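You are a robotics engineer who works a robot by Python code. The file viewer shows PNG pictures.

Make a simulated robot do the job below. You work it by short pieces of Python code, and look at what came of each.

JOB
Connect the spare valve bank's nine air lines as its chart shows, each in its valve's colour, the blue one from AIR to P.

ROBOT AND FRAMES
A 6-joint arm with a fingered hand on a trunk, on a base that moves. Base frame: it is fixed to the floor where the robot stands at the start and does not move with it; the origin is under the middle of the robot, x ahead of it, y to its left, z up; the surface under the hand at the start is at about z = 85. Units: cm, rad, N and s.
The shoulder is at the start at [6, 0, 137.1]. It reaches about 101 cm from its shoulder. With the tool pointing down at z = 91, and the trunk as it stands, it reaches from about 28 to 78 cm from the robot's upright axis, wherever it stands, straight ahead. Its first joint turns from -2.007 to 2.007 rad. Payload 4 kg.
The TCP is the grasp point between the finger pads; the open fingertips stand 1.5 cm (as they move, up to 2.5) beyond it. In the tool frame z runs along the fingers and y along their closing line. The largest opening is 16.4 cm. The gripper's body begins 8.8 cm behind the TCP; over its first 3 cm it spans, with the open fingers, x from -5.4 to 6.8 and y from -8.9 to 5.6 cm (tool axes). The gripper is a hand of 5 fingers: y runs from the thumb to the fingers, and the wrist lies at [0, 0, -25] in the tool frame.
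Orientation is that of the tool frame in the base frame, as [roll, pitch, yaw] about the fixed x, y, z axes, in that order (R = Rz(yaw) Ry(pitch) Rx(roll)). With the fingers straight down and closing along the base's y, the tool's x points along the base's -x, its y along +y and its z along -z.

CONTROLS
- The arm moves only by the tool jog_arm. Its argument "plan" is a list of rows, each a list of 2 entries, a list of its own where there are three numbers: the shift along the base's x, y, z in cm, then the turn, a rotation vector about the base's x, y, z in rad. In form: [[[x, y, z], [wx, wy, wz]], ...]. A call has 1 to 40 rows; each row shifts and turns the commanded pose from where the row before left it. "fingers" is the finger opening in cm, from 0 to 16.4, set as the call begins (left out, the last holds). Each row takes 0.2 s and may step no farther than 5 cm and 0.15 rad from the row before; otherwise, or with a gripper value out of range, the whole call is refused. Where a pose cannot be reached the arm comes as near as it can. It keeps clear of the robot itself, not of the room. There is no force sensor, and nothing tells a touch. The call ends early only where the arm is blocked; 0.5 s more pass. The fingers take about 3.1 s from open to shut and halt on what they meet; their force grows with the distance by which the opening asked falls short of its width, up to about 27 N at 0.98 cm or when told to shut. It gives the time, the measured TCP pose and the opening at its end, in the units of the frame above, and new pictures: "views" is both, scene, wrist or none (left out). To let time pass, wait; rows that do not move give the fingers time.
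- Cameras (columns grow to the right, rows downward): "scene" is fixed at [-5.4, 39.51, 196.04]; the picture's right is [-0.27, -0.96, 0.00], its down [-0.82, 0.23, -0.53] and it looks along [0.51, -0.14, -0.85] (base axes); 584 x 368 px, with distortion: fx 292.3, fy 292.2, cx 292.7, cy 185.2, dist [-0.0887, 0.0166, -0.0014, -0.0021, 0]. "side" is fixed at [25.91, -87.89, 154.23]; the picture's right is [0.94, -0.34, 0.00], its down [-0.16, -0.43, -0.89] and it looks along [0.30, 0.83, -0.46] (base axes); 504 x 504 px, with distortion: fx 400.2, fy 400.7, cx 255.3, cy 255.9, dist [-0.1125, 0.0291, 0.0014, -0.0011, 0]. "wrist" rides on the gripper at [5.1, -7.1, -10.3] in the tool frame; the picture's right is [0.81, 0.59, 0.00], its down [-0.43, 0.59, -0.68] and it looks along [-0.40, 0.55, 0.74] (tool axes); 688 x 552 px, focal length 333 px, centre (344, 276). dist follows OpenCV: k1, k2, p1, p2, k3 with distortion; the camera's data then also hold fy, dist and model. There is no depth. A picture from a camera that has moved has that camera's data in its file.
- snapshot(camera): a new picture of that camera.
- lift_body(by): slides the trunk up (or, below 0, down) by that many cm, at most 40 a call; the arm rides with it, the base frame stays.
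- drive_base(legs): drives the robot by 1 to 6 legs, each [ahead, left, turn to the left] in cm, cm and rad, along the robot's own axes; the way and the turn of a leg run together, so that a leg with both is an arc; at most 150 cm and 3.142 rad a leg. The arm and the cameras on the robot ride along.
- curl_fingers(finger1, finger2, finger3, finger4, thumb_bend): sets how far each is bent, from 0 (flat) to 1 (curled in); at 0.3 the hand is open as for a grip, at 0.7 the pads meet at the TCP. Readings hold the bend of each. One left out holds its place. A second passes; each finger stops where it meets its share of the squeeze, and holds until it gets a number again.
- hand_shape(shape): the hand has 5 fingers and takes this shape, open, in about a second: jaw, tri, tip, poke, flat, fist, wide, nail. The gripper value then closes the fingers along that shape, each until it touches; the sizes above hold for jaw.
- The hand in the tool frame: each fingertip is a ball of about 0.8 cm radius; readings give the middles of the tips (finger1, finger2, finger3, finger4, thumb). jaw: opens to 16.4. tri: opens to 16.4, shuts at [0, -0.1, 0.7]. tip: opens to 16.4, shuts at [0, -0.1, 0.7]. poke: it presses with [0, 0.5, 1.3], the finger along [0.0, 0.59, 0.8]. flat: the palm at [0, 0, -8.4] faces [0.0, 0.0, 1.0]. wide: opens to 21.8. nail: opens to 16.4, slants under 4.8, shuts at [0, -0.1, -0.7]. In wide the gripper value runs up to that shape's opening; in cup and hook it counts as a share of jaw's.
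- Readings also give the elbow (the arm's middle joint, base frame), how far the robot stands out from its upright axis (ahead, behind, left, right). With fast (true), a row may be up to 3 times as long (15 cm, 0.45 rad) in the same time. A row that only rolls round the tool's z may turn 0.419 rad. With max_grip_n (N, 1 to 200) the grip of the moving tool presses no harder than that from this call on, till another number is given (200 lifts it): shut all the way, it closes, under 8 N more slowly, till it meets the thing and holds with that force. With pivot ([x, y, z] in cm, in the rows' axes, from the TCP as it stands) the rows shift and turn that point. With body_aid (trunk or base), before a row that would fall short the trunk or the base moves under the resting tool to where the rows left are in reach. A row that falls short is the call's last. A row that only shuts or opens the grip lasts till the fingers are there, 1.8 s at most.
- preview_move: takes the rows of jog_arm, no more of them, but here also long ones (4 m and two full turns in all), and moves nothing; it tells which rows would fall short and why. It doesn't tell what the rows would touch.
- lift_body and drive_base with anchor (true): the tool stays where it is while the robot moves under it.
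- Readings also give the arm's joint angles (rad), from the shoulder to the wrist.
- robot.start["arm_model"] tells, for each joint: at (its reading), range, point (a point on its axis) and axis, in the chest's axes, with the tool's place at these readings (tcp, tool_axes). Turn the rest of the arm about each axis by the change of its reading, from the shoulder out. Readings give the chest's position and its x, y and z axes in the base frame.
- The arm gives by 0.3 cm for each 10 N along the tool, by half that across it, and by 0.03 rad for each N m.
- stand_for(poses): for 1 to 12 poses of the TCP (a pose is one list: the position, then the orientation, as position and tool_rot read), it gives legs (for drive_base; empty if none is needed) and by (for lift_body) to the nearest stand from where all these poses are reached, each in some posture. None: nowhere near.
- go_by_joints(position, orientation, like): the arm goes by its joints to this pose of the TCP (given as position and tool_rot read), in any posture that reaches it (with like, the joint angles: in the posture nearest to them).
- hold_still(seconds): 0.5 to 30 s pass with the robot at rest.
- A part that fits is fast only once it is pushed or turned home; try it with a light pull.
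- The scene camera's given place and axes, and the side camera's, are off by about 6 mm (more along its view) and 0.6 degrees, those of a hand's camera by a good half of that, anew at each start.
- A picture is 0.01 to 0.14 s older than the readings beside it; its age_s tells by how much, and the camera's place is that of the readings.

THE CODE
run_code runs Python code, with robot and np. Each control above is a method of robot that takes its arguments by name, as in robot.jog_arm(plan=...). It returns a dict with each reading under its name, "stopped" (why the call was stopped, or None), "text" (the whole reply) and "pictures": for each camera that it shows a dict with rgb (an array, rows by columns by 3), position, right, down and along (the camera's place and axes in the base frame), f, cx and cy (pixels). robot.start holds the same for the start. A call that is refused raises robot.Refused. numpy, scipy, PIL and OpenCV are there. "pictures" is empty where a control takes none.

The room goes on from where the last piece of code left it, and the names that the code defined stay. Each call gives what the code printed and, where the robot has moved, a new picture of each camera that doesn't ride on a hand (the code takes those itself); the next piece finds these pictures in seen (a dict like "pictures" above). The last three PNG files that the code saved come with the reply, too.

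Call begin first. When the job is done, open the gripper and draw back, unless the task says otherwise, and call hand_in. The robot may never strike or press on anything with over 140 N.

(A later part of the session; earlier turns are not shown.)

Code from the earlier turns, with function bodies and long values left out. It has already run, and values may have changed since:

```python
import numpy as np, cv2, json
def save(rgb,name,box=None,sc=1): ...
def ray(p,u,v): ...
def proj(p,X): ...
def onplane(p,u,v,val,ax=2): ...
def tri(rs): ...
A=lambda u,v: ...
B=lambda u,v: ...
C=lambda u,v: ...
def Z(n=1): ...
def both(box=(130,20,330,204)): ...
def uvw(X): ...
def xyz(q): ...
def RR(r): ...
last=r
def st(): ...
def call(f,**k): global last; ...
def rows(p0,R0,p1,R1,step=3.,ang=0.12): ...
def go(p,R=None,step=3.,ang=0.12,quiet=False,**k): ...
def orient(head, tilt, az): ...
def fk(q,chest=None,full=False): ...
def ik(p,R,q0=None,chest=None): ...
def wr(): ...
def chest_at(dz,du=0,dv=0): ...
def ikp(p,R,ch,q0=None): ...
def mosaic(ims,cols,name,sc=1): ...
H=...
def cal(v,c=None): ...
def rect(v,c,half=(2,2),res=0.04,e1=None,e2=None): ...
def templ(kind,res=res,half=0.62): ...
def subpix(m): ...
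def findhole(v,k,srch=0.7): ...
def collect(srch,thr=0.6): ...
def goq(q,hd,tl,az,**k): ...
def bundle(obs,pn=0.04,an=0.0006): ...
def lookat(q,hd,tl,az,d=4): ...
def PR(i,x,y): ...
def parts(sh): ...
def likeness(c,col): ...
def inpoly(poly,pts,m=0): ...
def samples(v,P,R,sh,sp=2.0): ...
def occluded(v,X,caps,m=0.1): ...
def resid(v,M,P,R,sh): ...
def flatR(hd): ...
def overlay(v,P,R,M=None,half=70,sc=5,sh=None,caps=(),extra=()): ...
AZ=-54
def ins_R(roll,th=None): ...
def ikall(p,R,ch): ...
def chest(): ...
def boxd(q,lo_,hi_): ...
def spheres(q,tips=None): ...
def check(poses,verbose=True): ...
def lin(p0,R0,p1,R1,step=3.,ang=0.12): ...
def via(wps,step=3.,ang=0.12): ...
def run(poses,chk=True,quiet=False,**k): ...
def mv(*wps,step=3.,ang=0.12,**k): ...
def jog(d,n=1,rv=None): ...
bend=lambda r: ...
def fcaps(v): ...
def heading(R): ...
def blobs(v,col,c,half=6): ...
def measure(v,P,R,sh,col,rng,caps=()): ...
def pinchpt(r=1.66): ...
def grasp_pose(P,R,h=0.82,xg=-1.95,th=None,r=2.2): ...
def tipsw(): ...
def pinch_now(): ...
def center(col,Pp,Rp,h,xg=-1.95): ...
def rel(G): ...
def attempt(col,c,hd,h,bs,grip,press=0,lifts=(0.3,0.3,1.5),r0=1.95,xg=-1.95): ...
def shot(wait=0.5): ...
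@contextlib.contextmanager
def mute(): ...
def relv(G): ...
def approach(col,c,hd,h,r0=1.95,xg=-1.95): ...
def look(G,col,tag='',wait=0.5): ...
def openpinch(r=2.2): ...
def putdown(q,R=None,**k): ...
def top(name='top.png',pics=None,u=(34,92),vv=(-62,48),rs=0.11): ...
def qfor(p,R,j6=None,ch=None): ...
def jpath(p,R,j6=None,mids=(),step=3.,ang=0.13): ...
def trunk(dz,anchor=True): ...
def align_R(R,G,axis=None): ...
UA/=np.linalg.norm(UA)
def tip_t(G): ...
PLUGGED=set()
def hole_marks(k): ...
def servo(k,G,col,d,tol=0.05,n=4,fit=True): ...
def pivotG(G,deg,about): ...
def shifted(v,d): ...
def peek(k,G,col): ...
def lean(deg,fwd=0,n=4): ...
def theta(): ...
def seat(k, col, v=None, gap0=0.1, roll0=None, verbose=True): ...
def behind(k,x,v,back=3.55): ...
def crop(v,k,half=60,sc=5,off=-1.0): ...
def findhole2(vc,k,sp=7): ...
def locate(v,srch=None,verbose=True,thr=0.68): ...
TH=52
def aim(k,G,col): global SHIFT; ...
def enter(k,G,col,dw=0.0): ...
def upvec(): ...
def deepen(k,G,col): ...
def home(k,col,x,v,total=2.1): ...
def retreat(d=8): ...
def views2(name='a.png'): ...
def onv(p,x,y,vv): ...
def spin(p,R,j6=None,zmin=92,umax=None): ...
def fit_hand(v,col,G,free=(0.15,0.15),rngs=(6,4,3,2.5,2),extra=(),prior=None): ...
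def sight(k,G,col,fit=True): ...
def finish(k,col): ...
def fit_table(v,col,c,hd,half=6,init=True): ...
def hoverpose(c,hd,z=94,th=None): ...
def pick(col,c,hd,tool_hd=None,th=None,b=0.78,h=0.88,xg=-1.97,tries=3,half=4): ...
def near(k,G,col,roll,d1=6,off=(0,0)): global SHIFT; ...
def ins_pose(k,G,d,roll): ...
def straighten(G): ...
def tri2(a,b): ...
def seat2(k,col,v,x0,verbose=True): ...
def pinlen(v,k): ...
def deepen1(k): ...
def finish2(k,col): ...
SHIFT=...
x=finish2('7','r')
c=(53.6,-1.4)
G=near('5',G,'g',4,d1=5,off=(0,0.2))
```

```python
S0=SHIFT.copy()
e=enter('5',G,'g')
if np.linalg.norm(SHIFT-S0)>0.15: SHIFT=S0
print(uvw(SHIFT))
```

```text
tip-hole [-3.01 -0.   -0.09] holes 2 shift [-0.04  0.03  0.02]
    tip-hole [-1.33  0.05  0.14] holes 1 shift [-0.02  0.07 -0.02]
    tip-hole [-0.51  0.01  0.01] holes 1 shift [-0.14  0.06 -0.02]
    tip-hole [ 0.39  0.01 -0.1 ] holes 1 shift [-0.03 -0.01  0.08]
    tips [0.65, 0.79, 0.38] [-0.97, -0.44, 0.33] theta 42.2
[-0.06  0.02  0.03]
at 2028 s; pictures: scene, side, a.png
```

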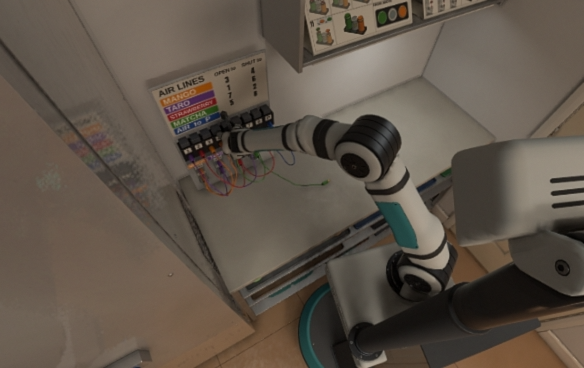

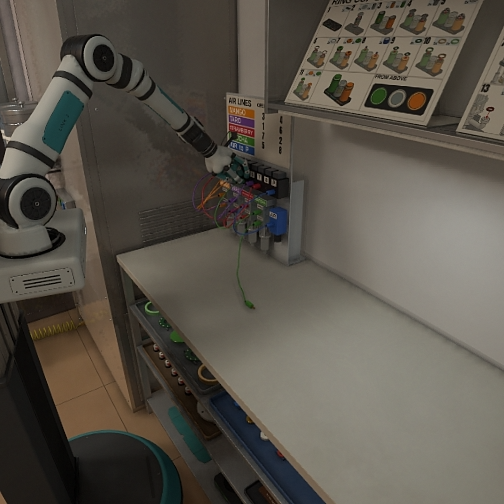

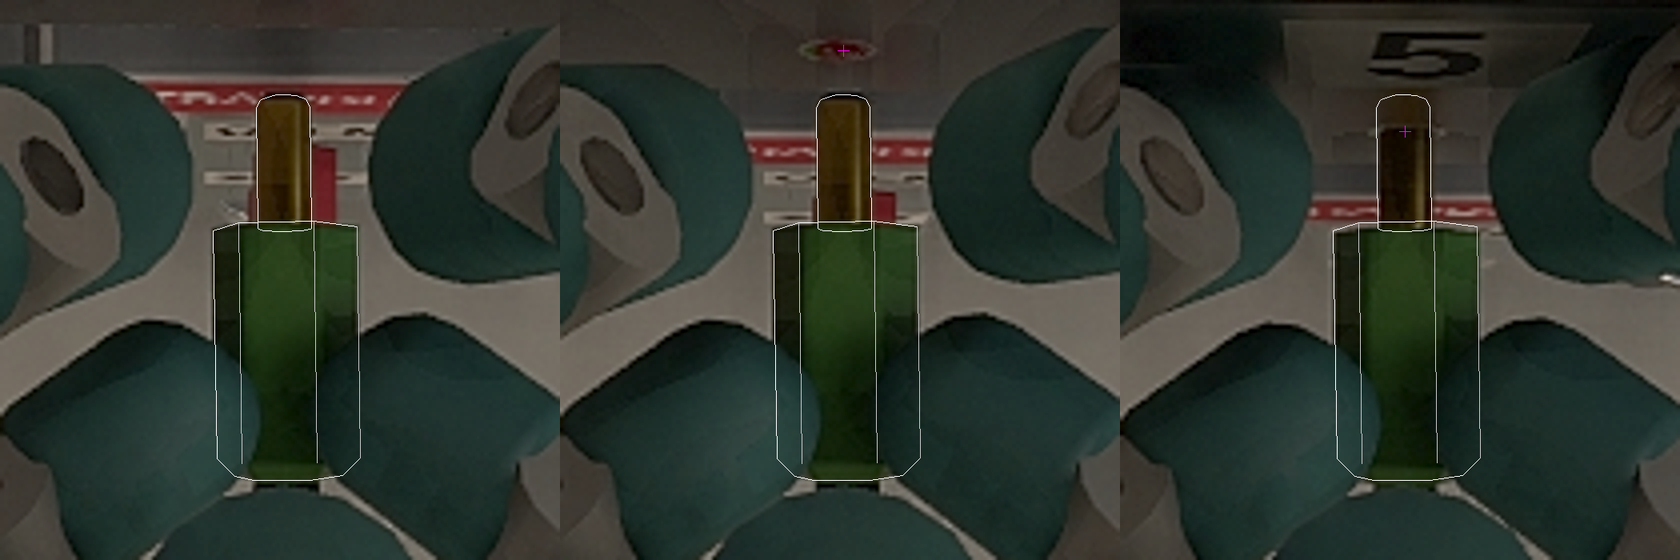

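```python
jog([0.05,0,0.2],2)
deepen1('5')
```

```text
pinch [-2.53 -0.    0.57] theta 47.7 ..........#.......................................
at 2034 s; pictures: scene, side, a.png
```

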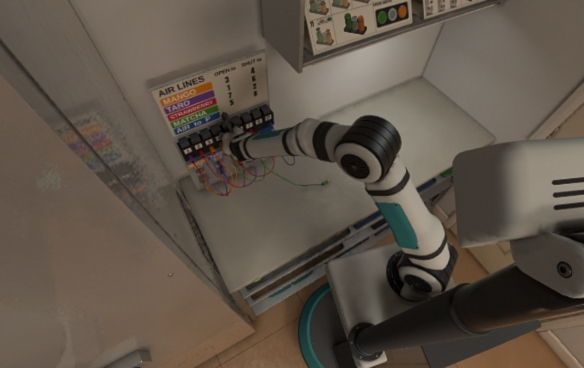

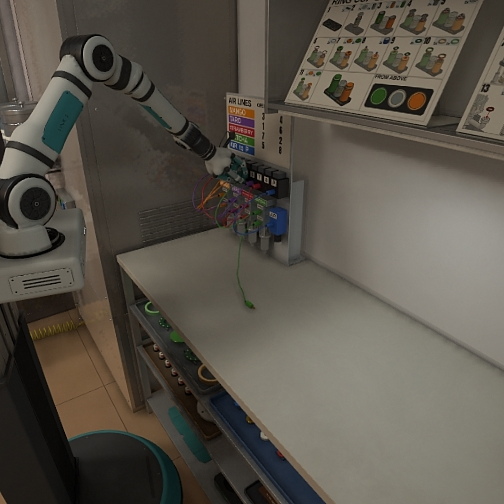

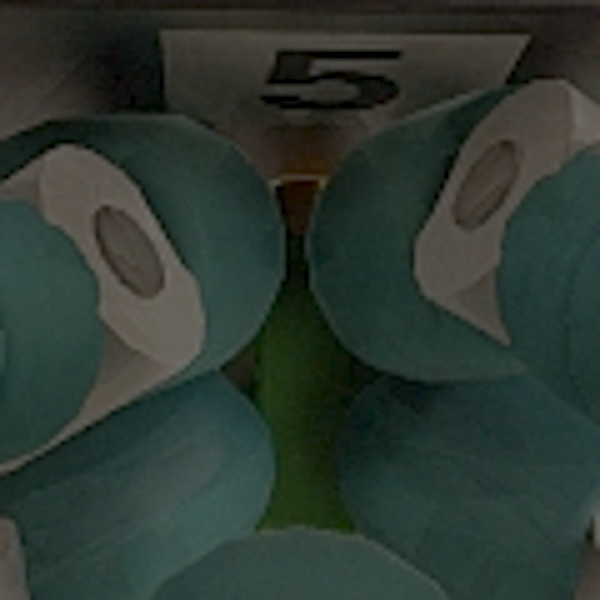

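```python
x=finish2('5','g');print(x)
```

```text
holes 8:0.84 res 0.03 shift [-0.08  0.07 -0.03]
    seat gap 0.56 off [0.07 0.01] roll,pitch,yaw [-3.74 -2.15  0.12] n 71
    to behind [-0.15 -0.07 -0.83]
    clamp [-4.3   0.02  0.41]
    cmd 0.9 pinch [-4.07  0.01  0.2 ] tcp [ 0.39 -0.02 -0.08]
    cmd 1.4 pinch [-4.15 -0.01 -0.02] tcp [ 0.41  0.01 -0.21]
    cmd 1.8 pinch [-4.14  0.14  0.02] tcp [ 0.53  0.12 -0.07]
    cmd 2.1 pinch [-3.87  0.04  0.03] tcp [ 0.83  0.06 -0.02]
    holes 8:0.83 res 0.03 shift [-0.01  0.04  0.04]
    seat gap 0.25 off [ 0.02 -0.01] roll,pitch,yaw [-5.34 -2.51  0.51] n 67
[ 0.25  0.02 -0.01 -0.09 -0.04  0.01]
at 2051 s; pictures: scene, side, c.png
```

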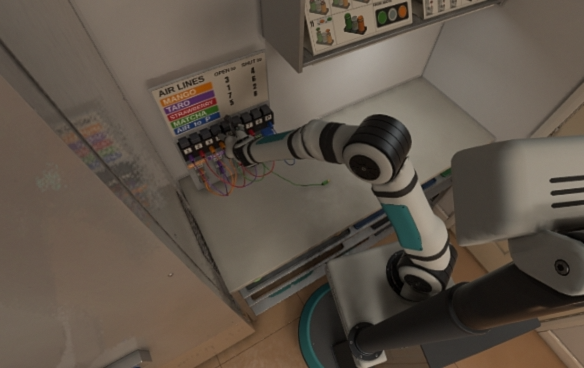

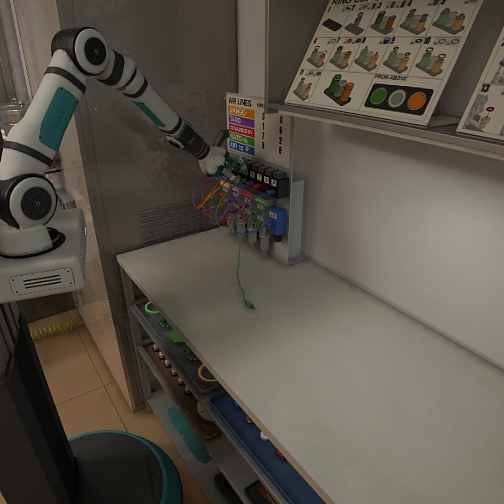

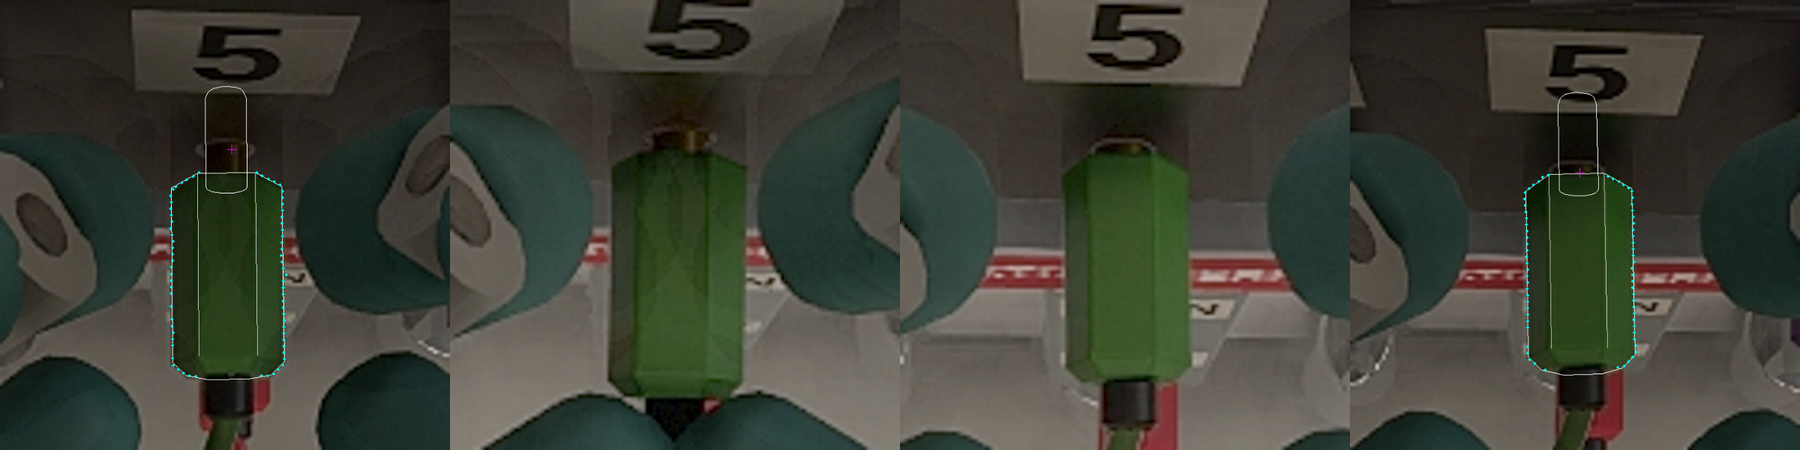

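```python
def repush(k,col,x):
    x,im,v=seat(k,col,None,x[0],x[3])
    tgt=xyz(H[k]+[-x[0]-3.5,x[1]-0.03,0.05])-0.18*upvec();d=uvw(tgt-(v['P']+v['R']@pinchpt(1.1)));print('to behind',d)
    jog(d,4)
    call('curl_fingers',finger2=0.78,finger4=0.78);call('hold_still',seconds=0.5)
    print('clamp',uvw(pinch_now())-H[k]);ims=[]
    p00=st()[0];done=0
    for stp in (0.7,0.4,0.3):
        jog([stp,0,0.04],3);done+=stp
        pp=uvw(pinch_now())-H[k];print('    cmd %.1f pinch'%done,pp,'tcp',uvw(st()[0]-p00))
    ims.append(crop(shot(),k))
    jog([-(done-(st()[0]-p00)@UA)-0.3,0,0],3)
    call('curl_fingers',finger2=bend(2.1),finger4=bend(2.1))
    jog(uvw(-1.0*UA+1.5*upvec()),3)
    x,im,v=seat(k,col,None,0.05,x[3]);mosaic(ims+[crop(v,k),cv2.resize(im,(600,600))],3,'a.png')
    return x
x=repush('5','g',x)
```

```text
holes 8:0.83 res 0.03 shift [-0.01  0.04  0.03]
    seat gap 0.25 off [ 0.02 -0.02] roll,pitch,yaw [-5.66 -1.96  0.41] n 71
to behind [ 0.79 -0.04 -1.39]
clamp [-4.06  0.02  0.43]
    cmd 0.7 pinch [-3.86  0.11  0.3 ] tcp [0.36 0.05 0.  ]
    cmd 1.1 pinch [-3.62  0.19  0.39] tcp [0.67 0.14 0.21]
    cmd 1.4 pinch [-3.75  0.12  0.29] tcp [0.64 0.08 0.18]
    holes 8:0.81 res 0.02 shift [-0.04  0.05  0.01]
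    seat gap 0.01 off [0.11 0.21] roll,pitch,yaw [-7.52 -5.49 -0.34] n 65
at 2061 s; pictures: scene, side, a.png
```

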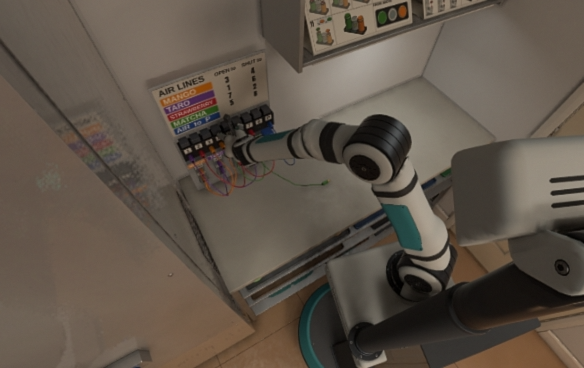

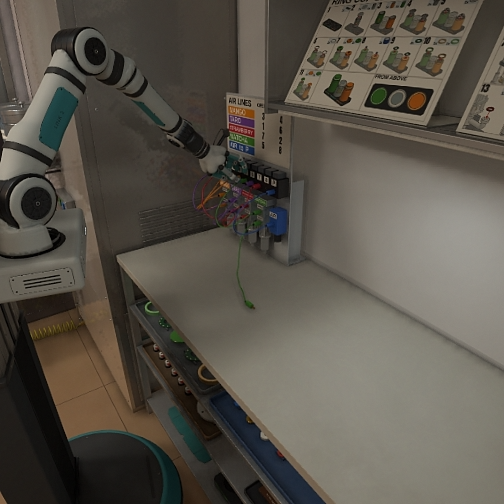

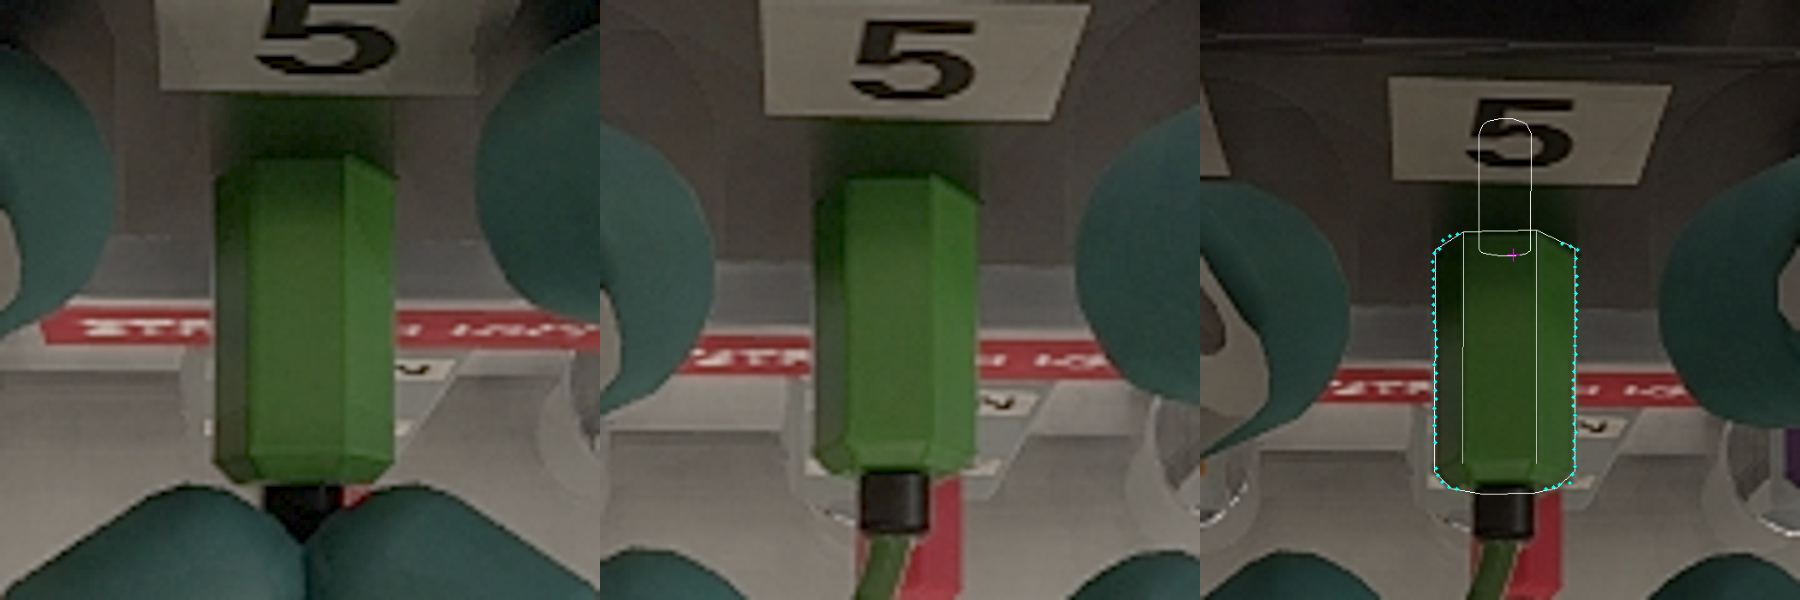

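```python
retreat(8)
mv((xyz([54,18,118]),None),step=2)
mv((xyz([52,4,107]),orient(-70,47,AZ)),step=2)
d=xyz([0,-5,0]);r=call('drive_base',legs=[[float(d[0]),float(d[1]),0]])
print(uvw(np.array(last['chest position'])),uvw(st()[0]))
c=(58,-9)
mv((xyz([54,-6,100]),orient(-80,TH,AZ)),hoverpose(c,-83,95),step=2)
G=pick('g',c,-92,tool_hd=-85,half=3)
mv((xyz([56,-4,95]),orient(-75,TH,AZ)),(xyz([55,4,104]),orient(-52,TH,AZ)),(xyz([60,10,113]),orient(-26,TH,AZ)),step=1.3)
G,im,v=look(G,'g','up')
mv((xyz([67,10.4,114]),ins_R(11)),step=1.2,ang=0.08)
G,e,im,v=sight('8',G,'g')
G=near('8',G,'g',8,d1=5,off=(0,0.1))
print(theta(),last['joint angles'])
views2('b.png')
```

```text
check ok e 0.00 jump 0.07 j4..6 [-1.59  0.43 -2.28] [-1.23  0.46 -1.81] {}
  at [ 53.91  17.79 118.06] err [-0.09 -0.21  0.06] 0.004 q [-1.597, 0.463, -1.808]
  check ok e 0.00 jump 0.08 j4..6 [-1.57  0.54 -1.73] [-1.03  1.01 -1.29] {}
  at [ 52.26   4.34 106.79] err [ 0.26  0.34 -0.21] 0.006 q [-1.018, 1.011, -1.293]
[  0.29  -3.09 127.23] [ 52.3   -0.87 106.74]
  check ok e 0.00 jump 0.05 j4..6 [-1.08  1.02 -1.26] [-1.03  1.08 -1.13] {}
  at [57.74 -6.09 94.88] err [ 0.08  0.13 -0.12] 0.005 q [-1.058, 1.075, -1.145]
  plug [ 58.09 -10.61 -88.18  85.69] n 77 good 77 tip 16
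    open [-1.98  1.86  0.34 -0.23] mismatch 3
    closed along,side,above,pitch [-1.98  1.07  0.81  6.43] plug z 85.92 tip h [1.58 1.59] 0.7 0.7
    lifted along,side,above,pitch [-1.94  1.07  0.66  7.24] plug z 87.85 tip h [3.26 3.27] 0.7 0.7
  check ok e 0.00 jump 0.03 j4..6 [-1.53  0.74 -1.46] [-1.1   1.04 -1.08] {}
  at [ 59.8   10.04 113.07] err [-0.2   0.04  0.07] 0.005 q [-1.531, 0.738, -1.459]
    up along,side,above,pitch [-1.92  1.07  0.67  9.86] plug z 112.31 tip h [27.68 27.7 ] 0.7 0.7
  check ok e 0.00 jump 0.06 j4..6 [-1.93  0.46 -1.68] [-1.59  0.7  -1.5 ] {}
  at [ 67.08  10.35 113.82] err [ 0.08 -0.05 -0.18] 0.008 q [-1.916, 0.466, -1.688]
    holes 8:0.81 res 0.04 shift [-0.06  0.1   0.01]
    tip-hole [-8.22 -0.02  0.66] yaw 1.6 pitch 10.9 grip [-1.95  1.09  0.71 11.35] tip_t [ 1.17 -1.49  3.06] | free [ 0.6  10.89] [ 1.19 -1.52  2.98]
  check ok e 0.00 jump 0.28 j4..6 [-1.73  0.36 -2.4 ] [-1.21  0.41 -1.88] {}
  at [ 70.17  10.79 114.  ] err [-0.08  0.23  0.14] 0.008 q [-1.229, 0.358, -2.377]
    holes 8:0.88 res 0.03 shift [-0.12 -0.02  0.  ]
    tip-hole [-5.21  0.31  0.23] yaw 0.5 pitch 1.4 grip [-1.94  1.09  0.68 11.09] tip_t [ 1.17 -1.49  3.04] | free [ 0.59 10.51] [ 1.18 -1.51  2.99]
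  check ok e 0.00 jump 0.05 j4..6 [-1.19  0.36 -2.47] [-1.15  0.36 -2.42] {}
  at [ 72.43  10.43 113.64] err [ 0.05 -0.17 -0.1 ] 0.010 q [-1.124, 0.368, -2.496]
    holes 8:0.85 res 0.03 shift [-0.09  0.09  0.01]
    tip-hole [-2.99 -0.03 -0.2 ] yaw 0.4 pitch -0.6 grip [-1.96  1.09  0.72  9.92] tip_t [ 1.12 -1.44  3.11] | free [ 0.93 11.58] [ 1.09 -1.4   3.22]
41.55564841708476 [-0.611, 0.494, 0.0, 1.812, -1.127, 0.368, -2.494]
at 2095 s; pictures: scene, side, pick0.png, a.png, b.png
```

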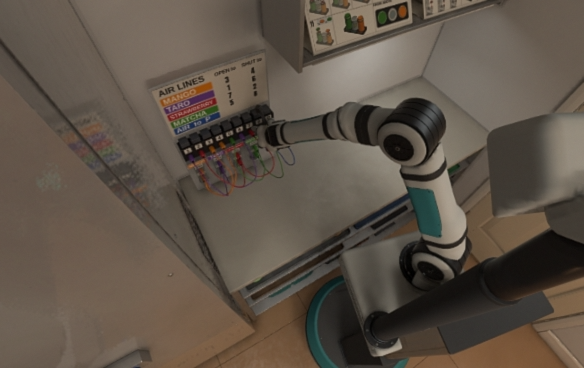

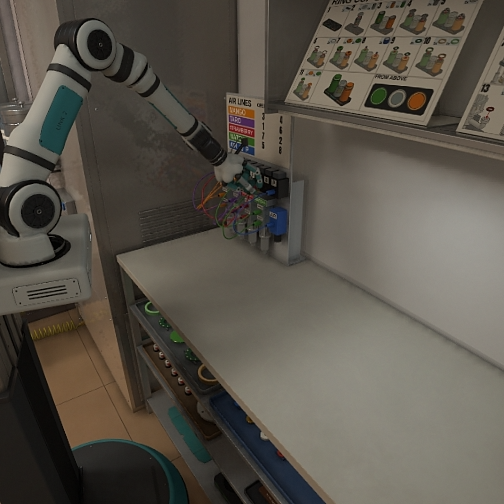

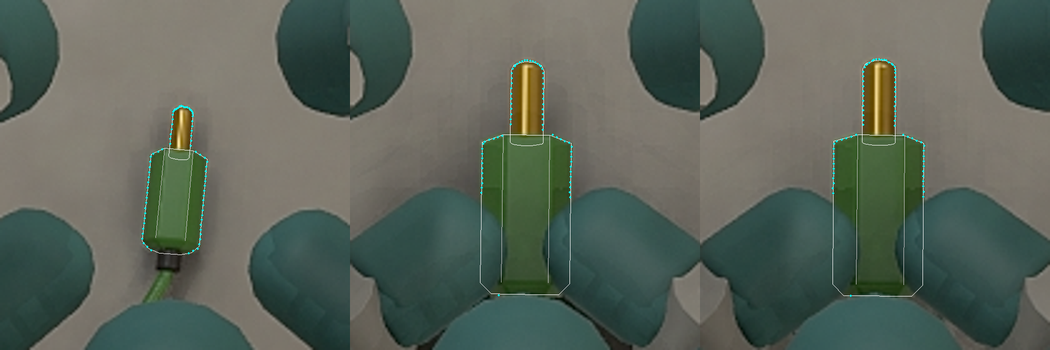

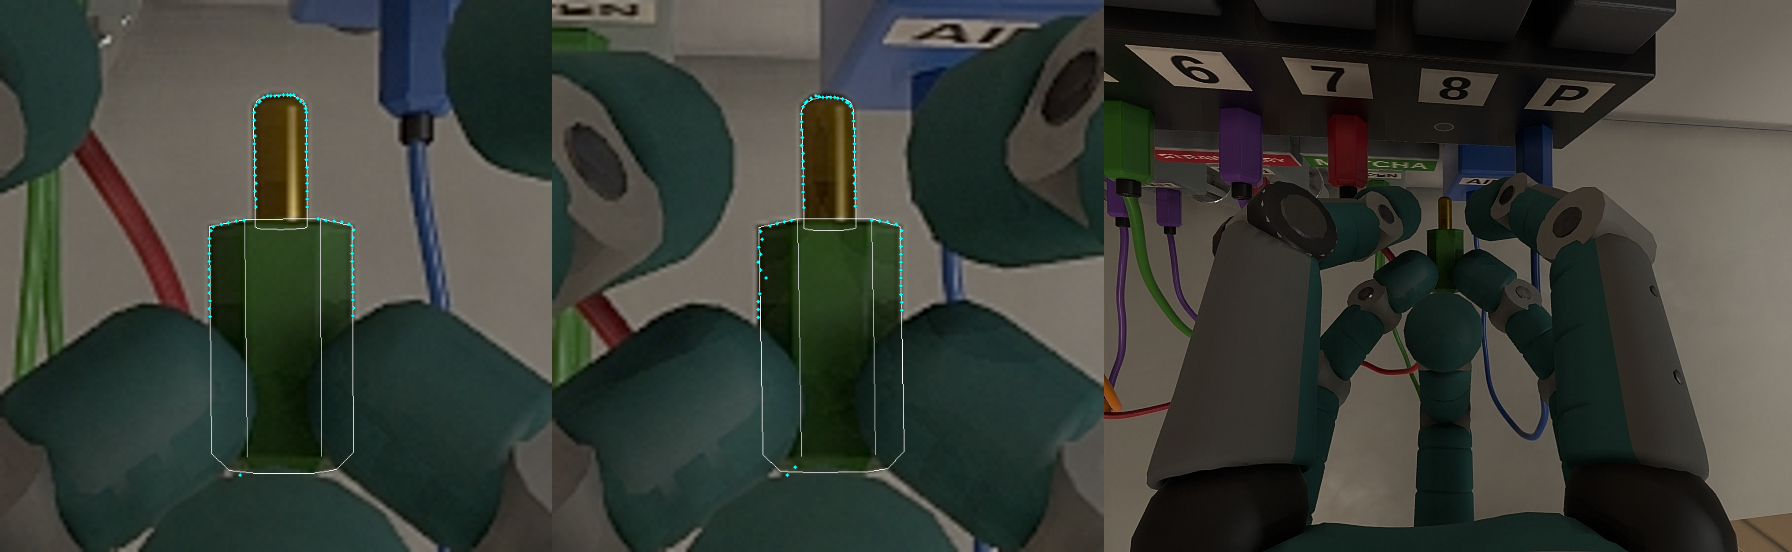

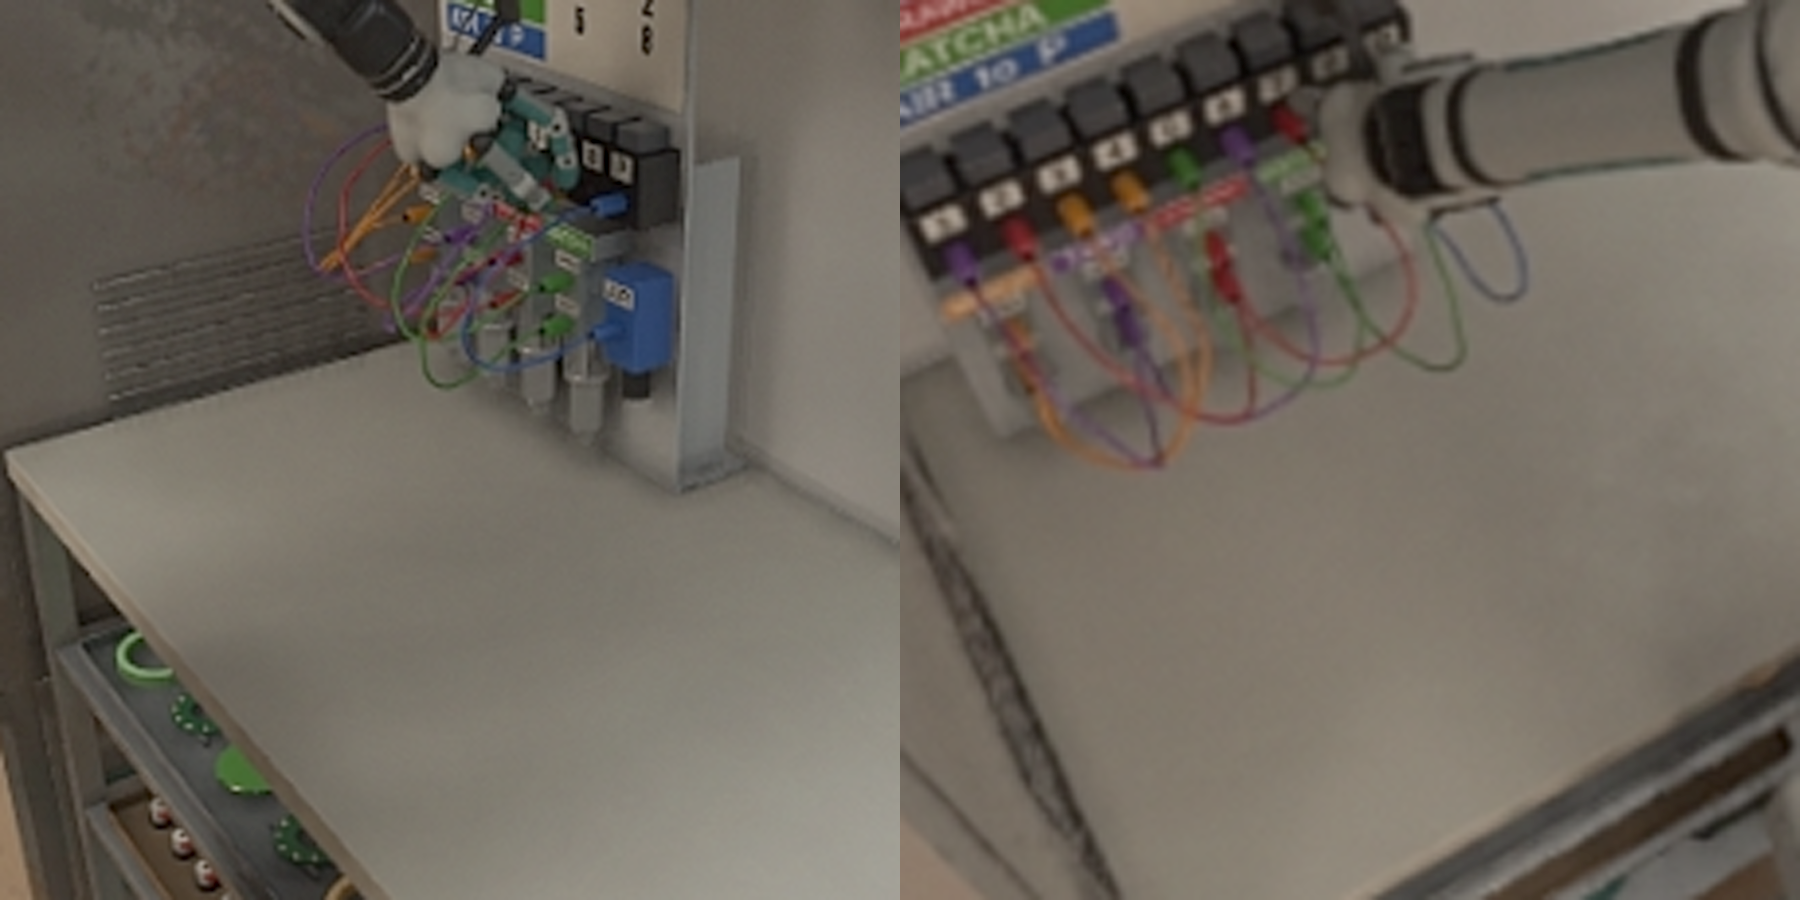

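```python
S0=SHIFT.copy()
e=enter('8',G,'g',dw=-0.04)
if np.linalg.norm(SHIFT-S0)>0.15: SHIFT=S0
print(uvw(SHIFT))
```

```text
tip-hole [-2.99 -0.03 -0.2 ] holes 1 shift [-0.09  0.09  0.01]
    tip-hole [-1.3  -0.01  0.1 ] holes 1 shift [-0.06  0.1   0.02]
    tip-hole [-0.58  0.02 -0.03] holes 1 shift [-0.12  0.02  0.01]
    tip-hole [ 0.36 -0.09 -0.09] holes 0 shift [-0.1   0.06  0.01]
    tips [0.8, 0.82, 0.36] [-0.98, -0.39, 0.45] theta 41.5
[-0.1   0.06  0.01]
at 2101 s; pictures: scene, side, a.png
```

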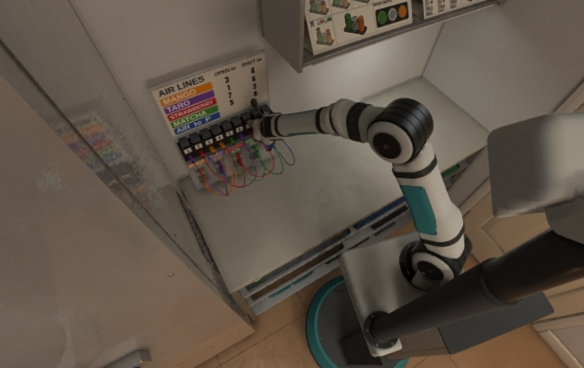

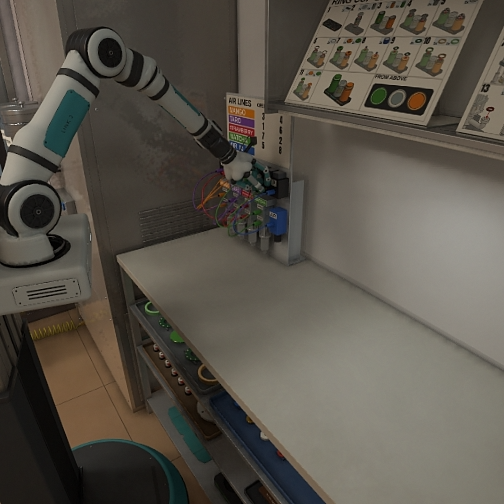

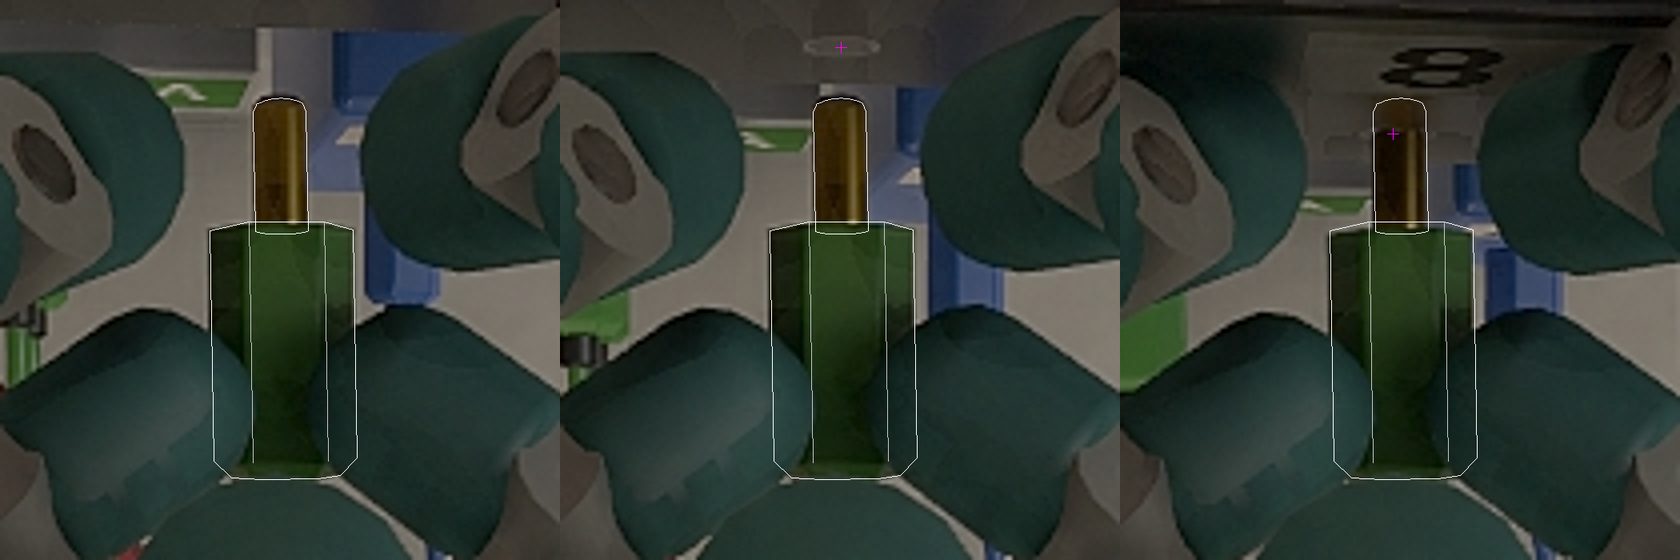

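```python
jog([0.05,0.06,0.1],2)
deepen1('8')
```

```text
pinch [-2.36  0.06  0.52] theta 48.1 ..................................................
at 2107 s; pictures: scene, side, a.png
```

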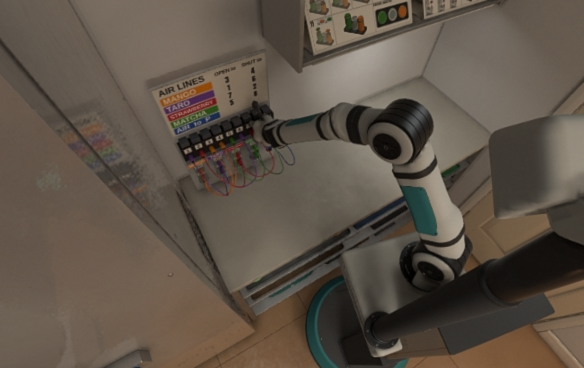

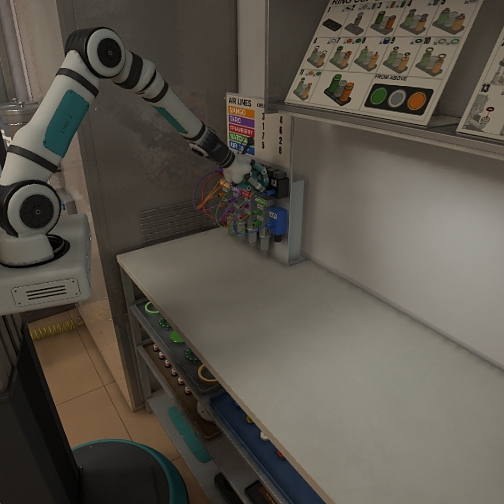

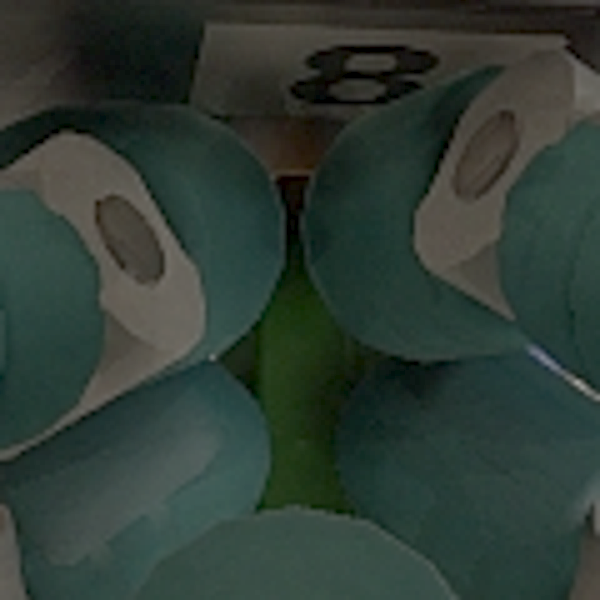

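```python
x=finish2('8','g');print(x)
```

```text
no holes seen
    seat gap 0.62 off [ 0.03 -0.  ] roll,pitch,yaw [-2.37 -1.7  -0.66] n 72
    to behind [-0.52 -0.18 -0.78]
    clamp [-4.35  0.21  0.38]
    cmd 0.9 pinch [-4.21  0.08  0.2 ] tcp [ 0.32 -0.06  0.02]
    cmd 1.4 pinch [-4.06  0.15  0.17] tcp [ 0.56 -0.01  0.22]
    cmd 1.8 pinch [-4.05  0.08  0.11] tcp [ 0.67 -0.07  0.24]
    cmd 2.1 pinch [-4.05  0.19  0.1 ] tcp [0.72 0.07 0.31]
    no holes seen
    seat gap 0.45 off [-0.05  0.04] roll,pitch,yaw [-8.84 -3.15 -0.68] n 68
[ 0.45 -0.05  0.04 -0.15 -0.05 -0.01]
at 2122 s; pictures: scene, side, c.png
```

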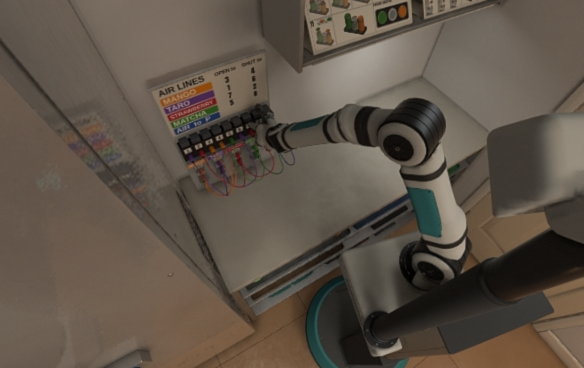

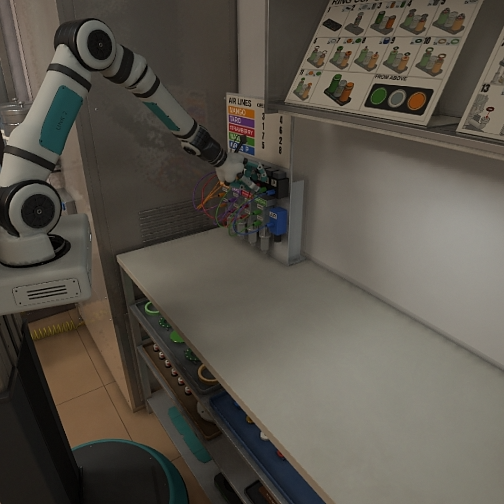

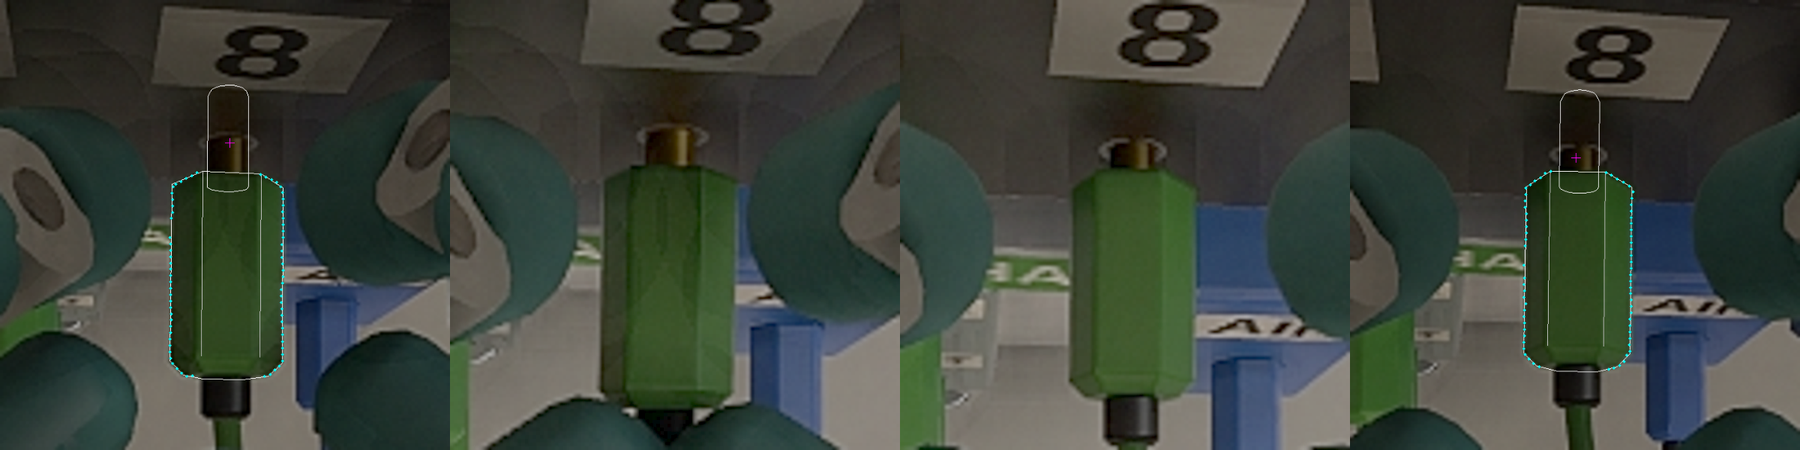

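```python
def repush(k,col,x,dz=0.1,steps=(0.7,0.4,0.3,0.3)):
    x,im,v=seat(k,col,None,x[0],x[3])
    tgt=xyz(H[k]+[-x[0]-3.5,x[1]-0.03,dz])-0.18*upvec();d=uvw(tgt-(v['P']+v['R']@pinchpt(1.1)));print('to behind',d)
    jog(d,4)
    call('curl_fingers',finger2=0.78,finger4=0.78);call('hold_still',seconds=0.5)
    print('clamp',uvw(pinch_now())-H[k]);ims=[]
    p00=st()[0];done=0
    for stp in steps:
        jog([stp,0,0.06],3);done+=stp
        pp=uvw(pinch_now())-H[k];print('    cmd %.1f pinch'%done,pp,'tcp',uvw(st()[0]-p00))
        if pp[0]>-3.45: break
    ims.append(crop(shot(),k))
    jog([-(done-(st()[0]-p00)@UA)-0.3,0,0],3)
    call('curl_fingers',finger2=bend(2.1),finger4=bend(2.1))
    jog(uvw(-1.0*UA+1.5*upvec()),3)
    x,im,v=seat(k,col,None,0.05,x[3]);mosaic(ims+[crop(v,k),cv2.resize(im,(600,600))],3,'a.png')
    return x
x=repush('8','g',x)
```

```text
no holes seen
    seat gap 0.45 off [-0.05  0.03] roll,pitch,yaw [-11.72  -2.18  -0.75] n 66
to behind [ 0.79 -0.28 -1.37]
clamp [-4.28  0.03  0.54]
    cmd 0.7 pinch [-4.16  0.05  0.24] tcp [ 0.27  0.02 -0.03]
    cmd 1.1 pinch [-3.58 -0.13  0.49] tcp [ 0.86 -0.2   0.14]
    cmd 1.4 pinch [-3.63  0.02  0.31] tcp [ 0.88 -0.07  0.08]
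    cmd 1.7 pinch [-3.53  0.07  0.44] tcp [ 1.04 -0.05  0.36]
    no holes seen
    seat gap 0.00 off [0.08 0.4 ] roll,pitch,yaw [-18.78  -2.07  -0.22] n 61
at 2134 s; pictures: scene, side, a.png
```

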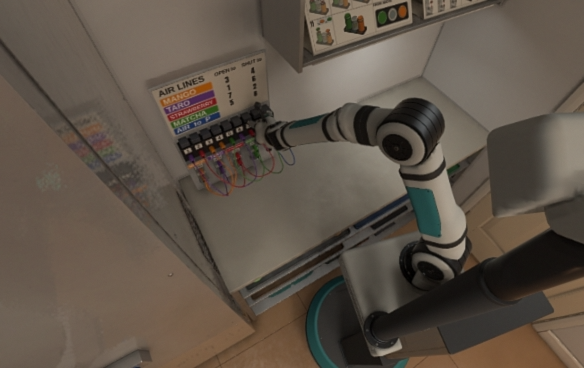

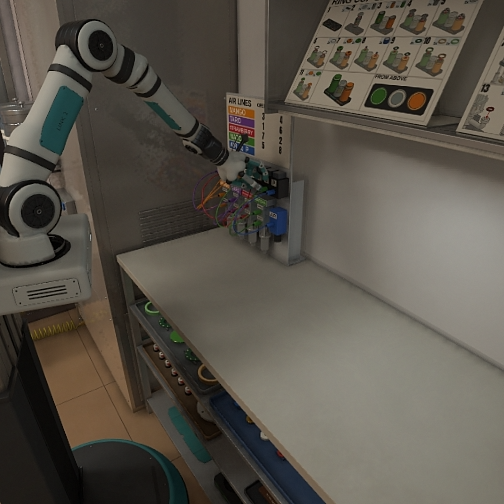

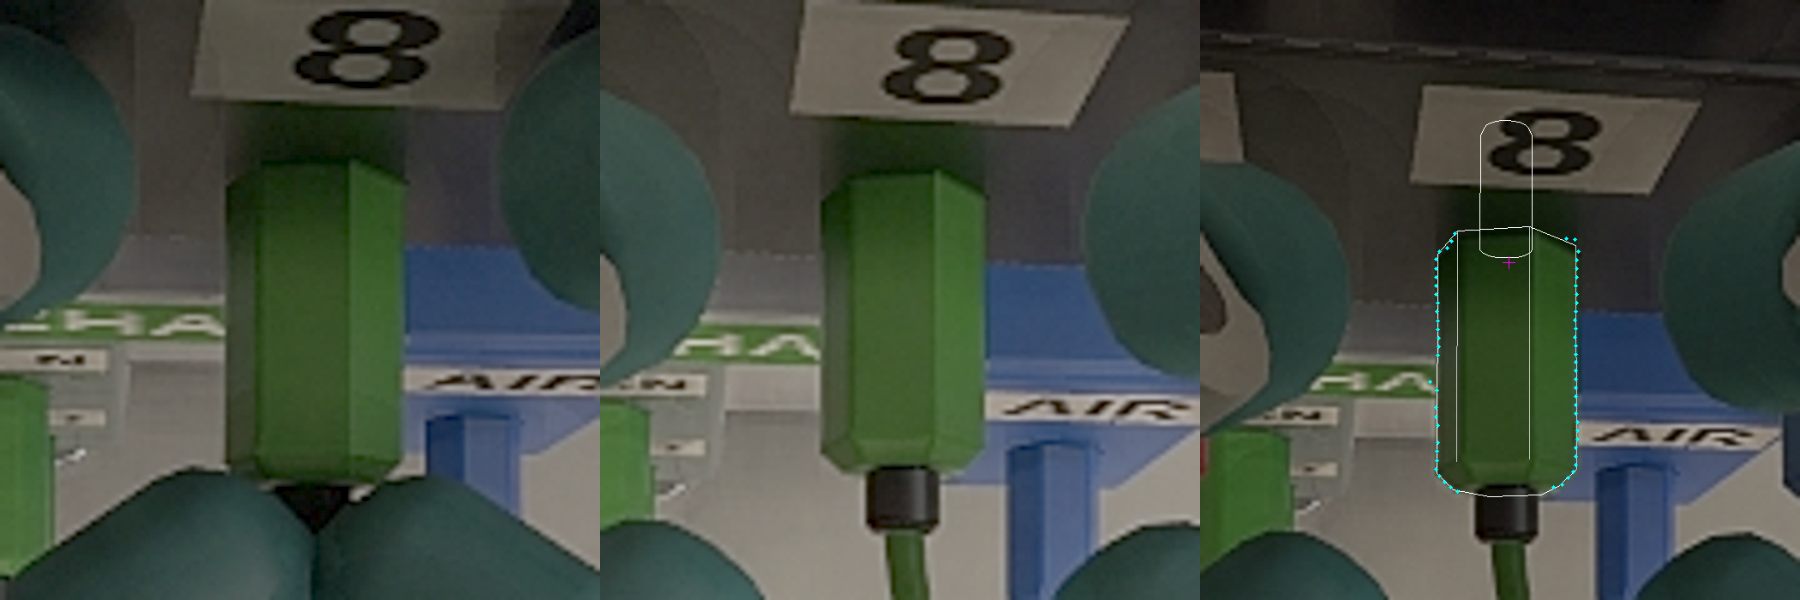

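```python
retreat(6)
call('curl_fingers',finger1=0.45,thumb_bend=0.45)
VS=[]
for vv in (8,17,26,35):
    mv((xyz([69.5,vv,118.5]),ins_R(7 if vv<30 else 2,43)),step=2,quiet=True)
    VS.append(shot())
f=lambda x:(255*(cv2.resize(x[30:270,130:560],None,fx=2.25,fy=2.25,interpolation=cv2.INTER_CUBIC)/255.)**0.7).astype(np.uint8)
mosaic([f(v['rgb']) for v in VS],2,'a.png')
COL={'P':'b','AIR':'b','8':'g','5':'g','gO':'g','gS':'g','7':'r','2':'r','rO':'r','rS':'r','6':'p','1':'p','pO':'p','pS':'p','4':'o','3':'o','oO':'o','oS':'o'}
print(sorted(PLUGGED),len(PLUGGED))
```

```text
['1', '2', '3', '4', '5', '6', '7', '8', 'AIR', 'P', 'gO', 'gS', 'oO', 'oS', 'pO', 'pS', 'rO', 'rS'] 18
at 2144 s; pictures: scene, side, a.png
```

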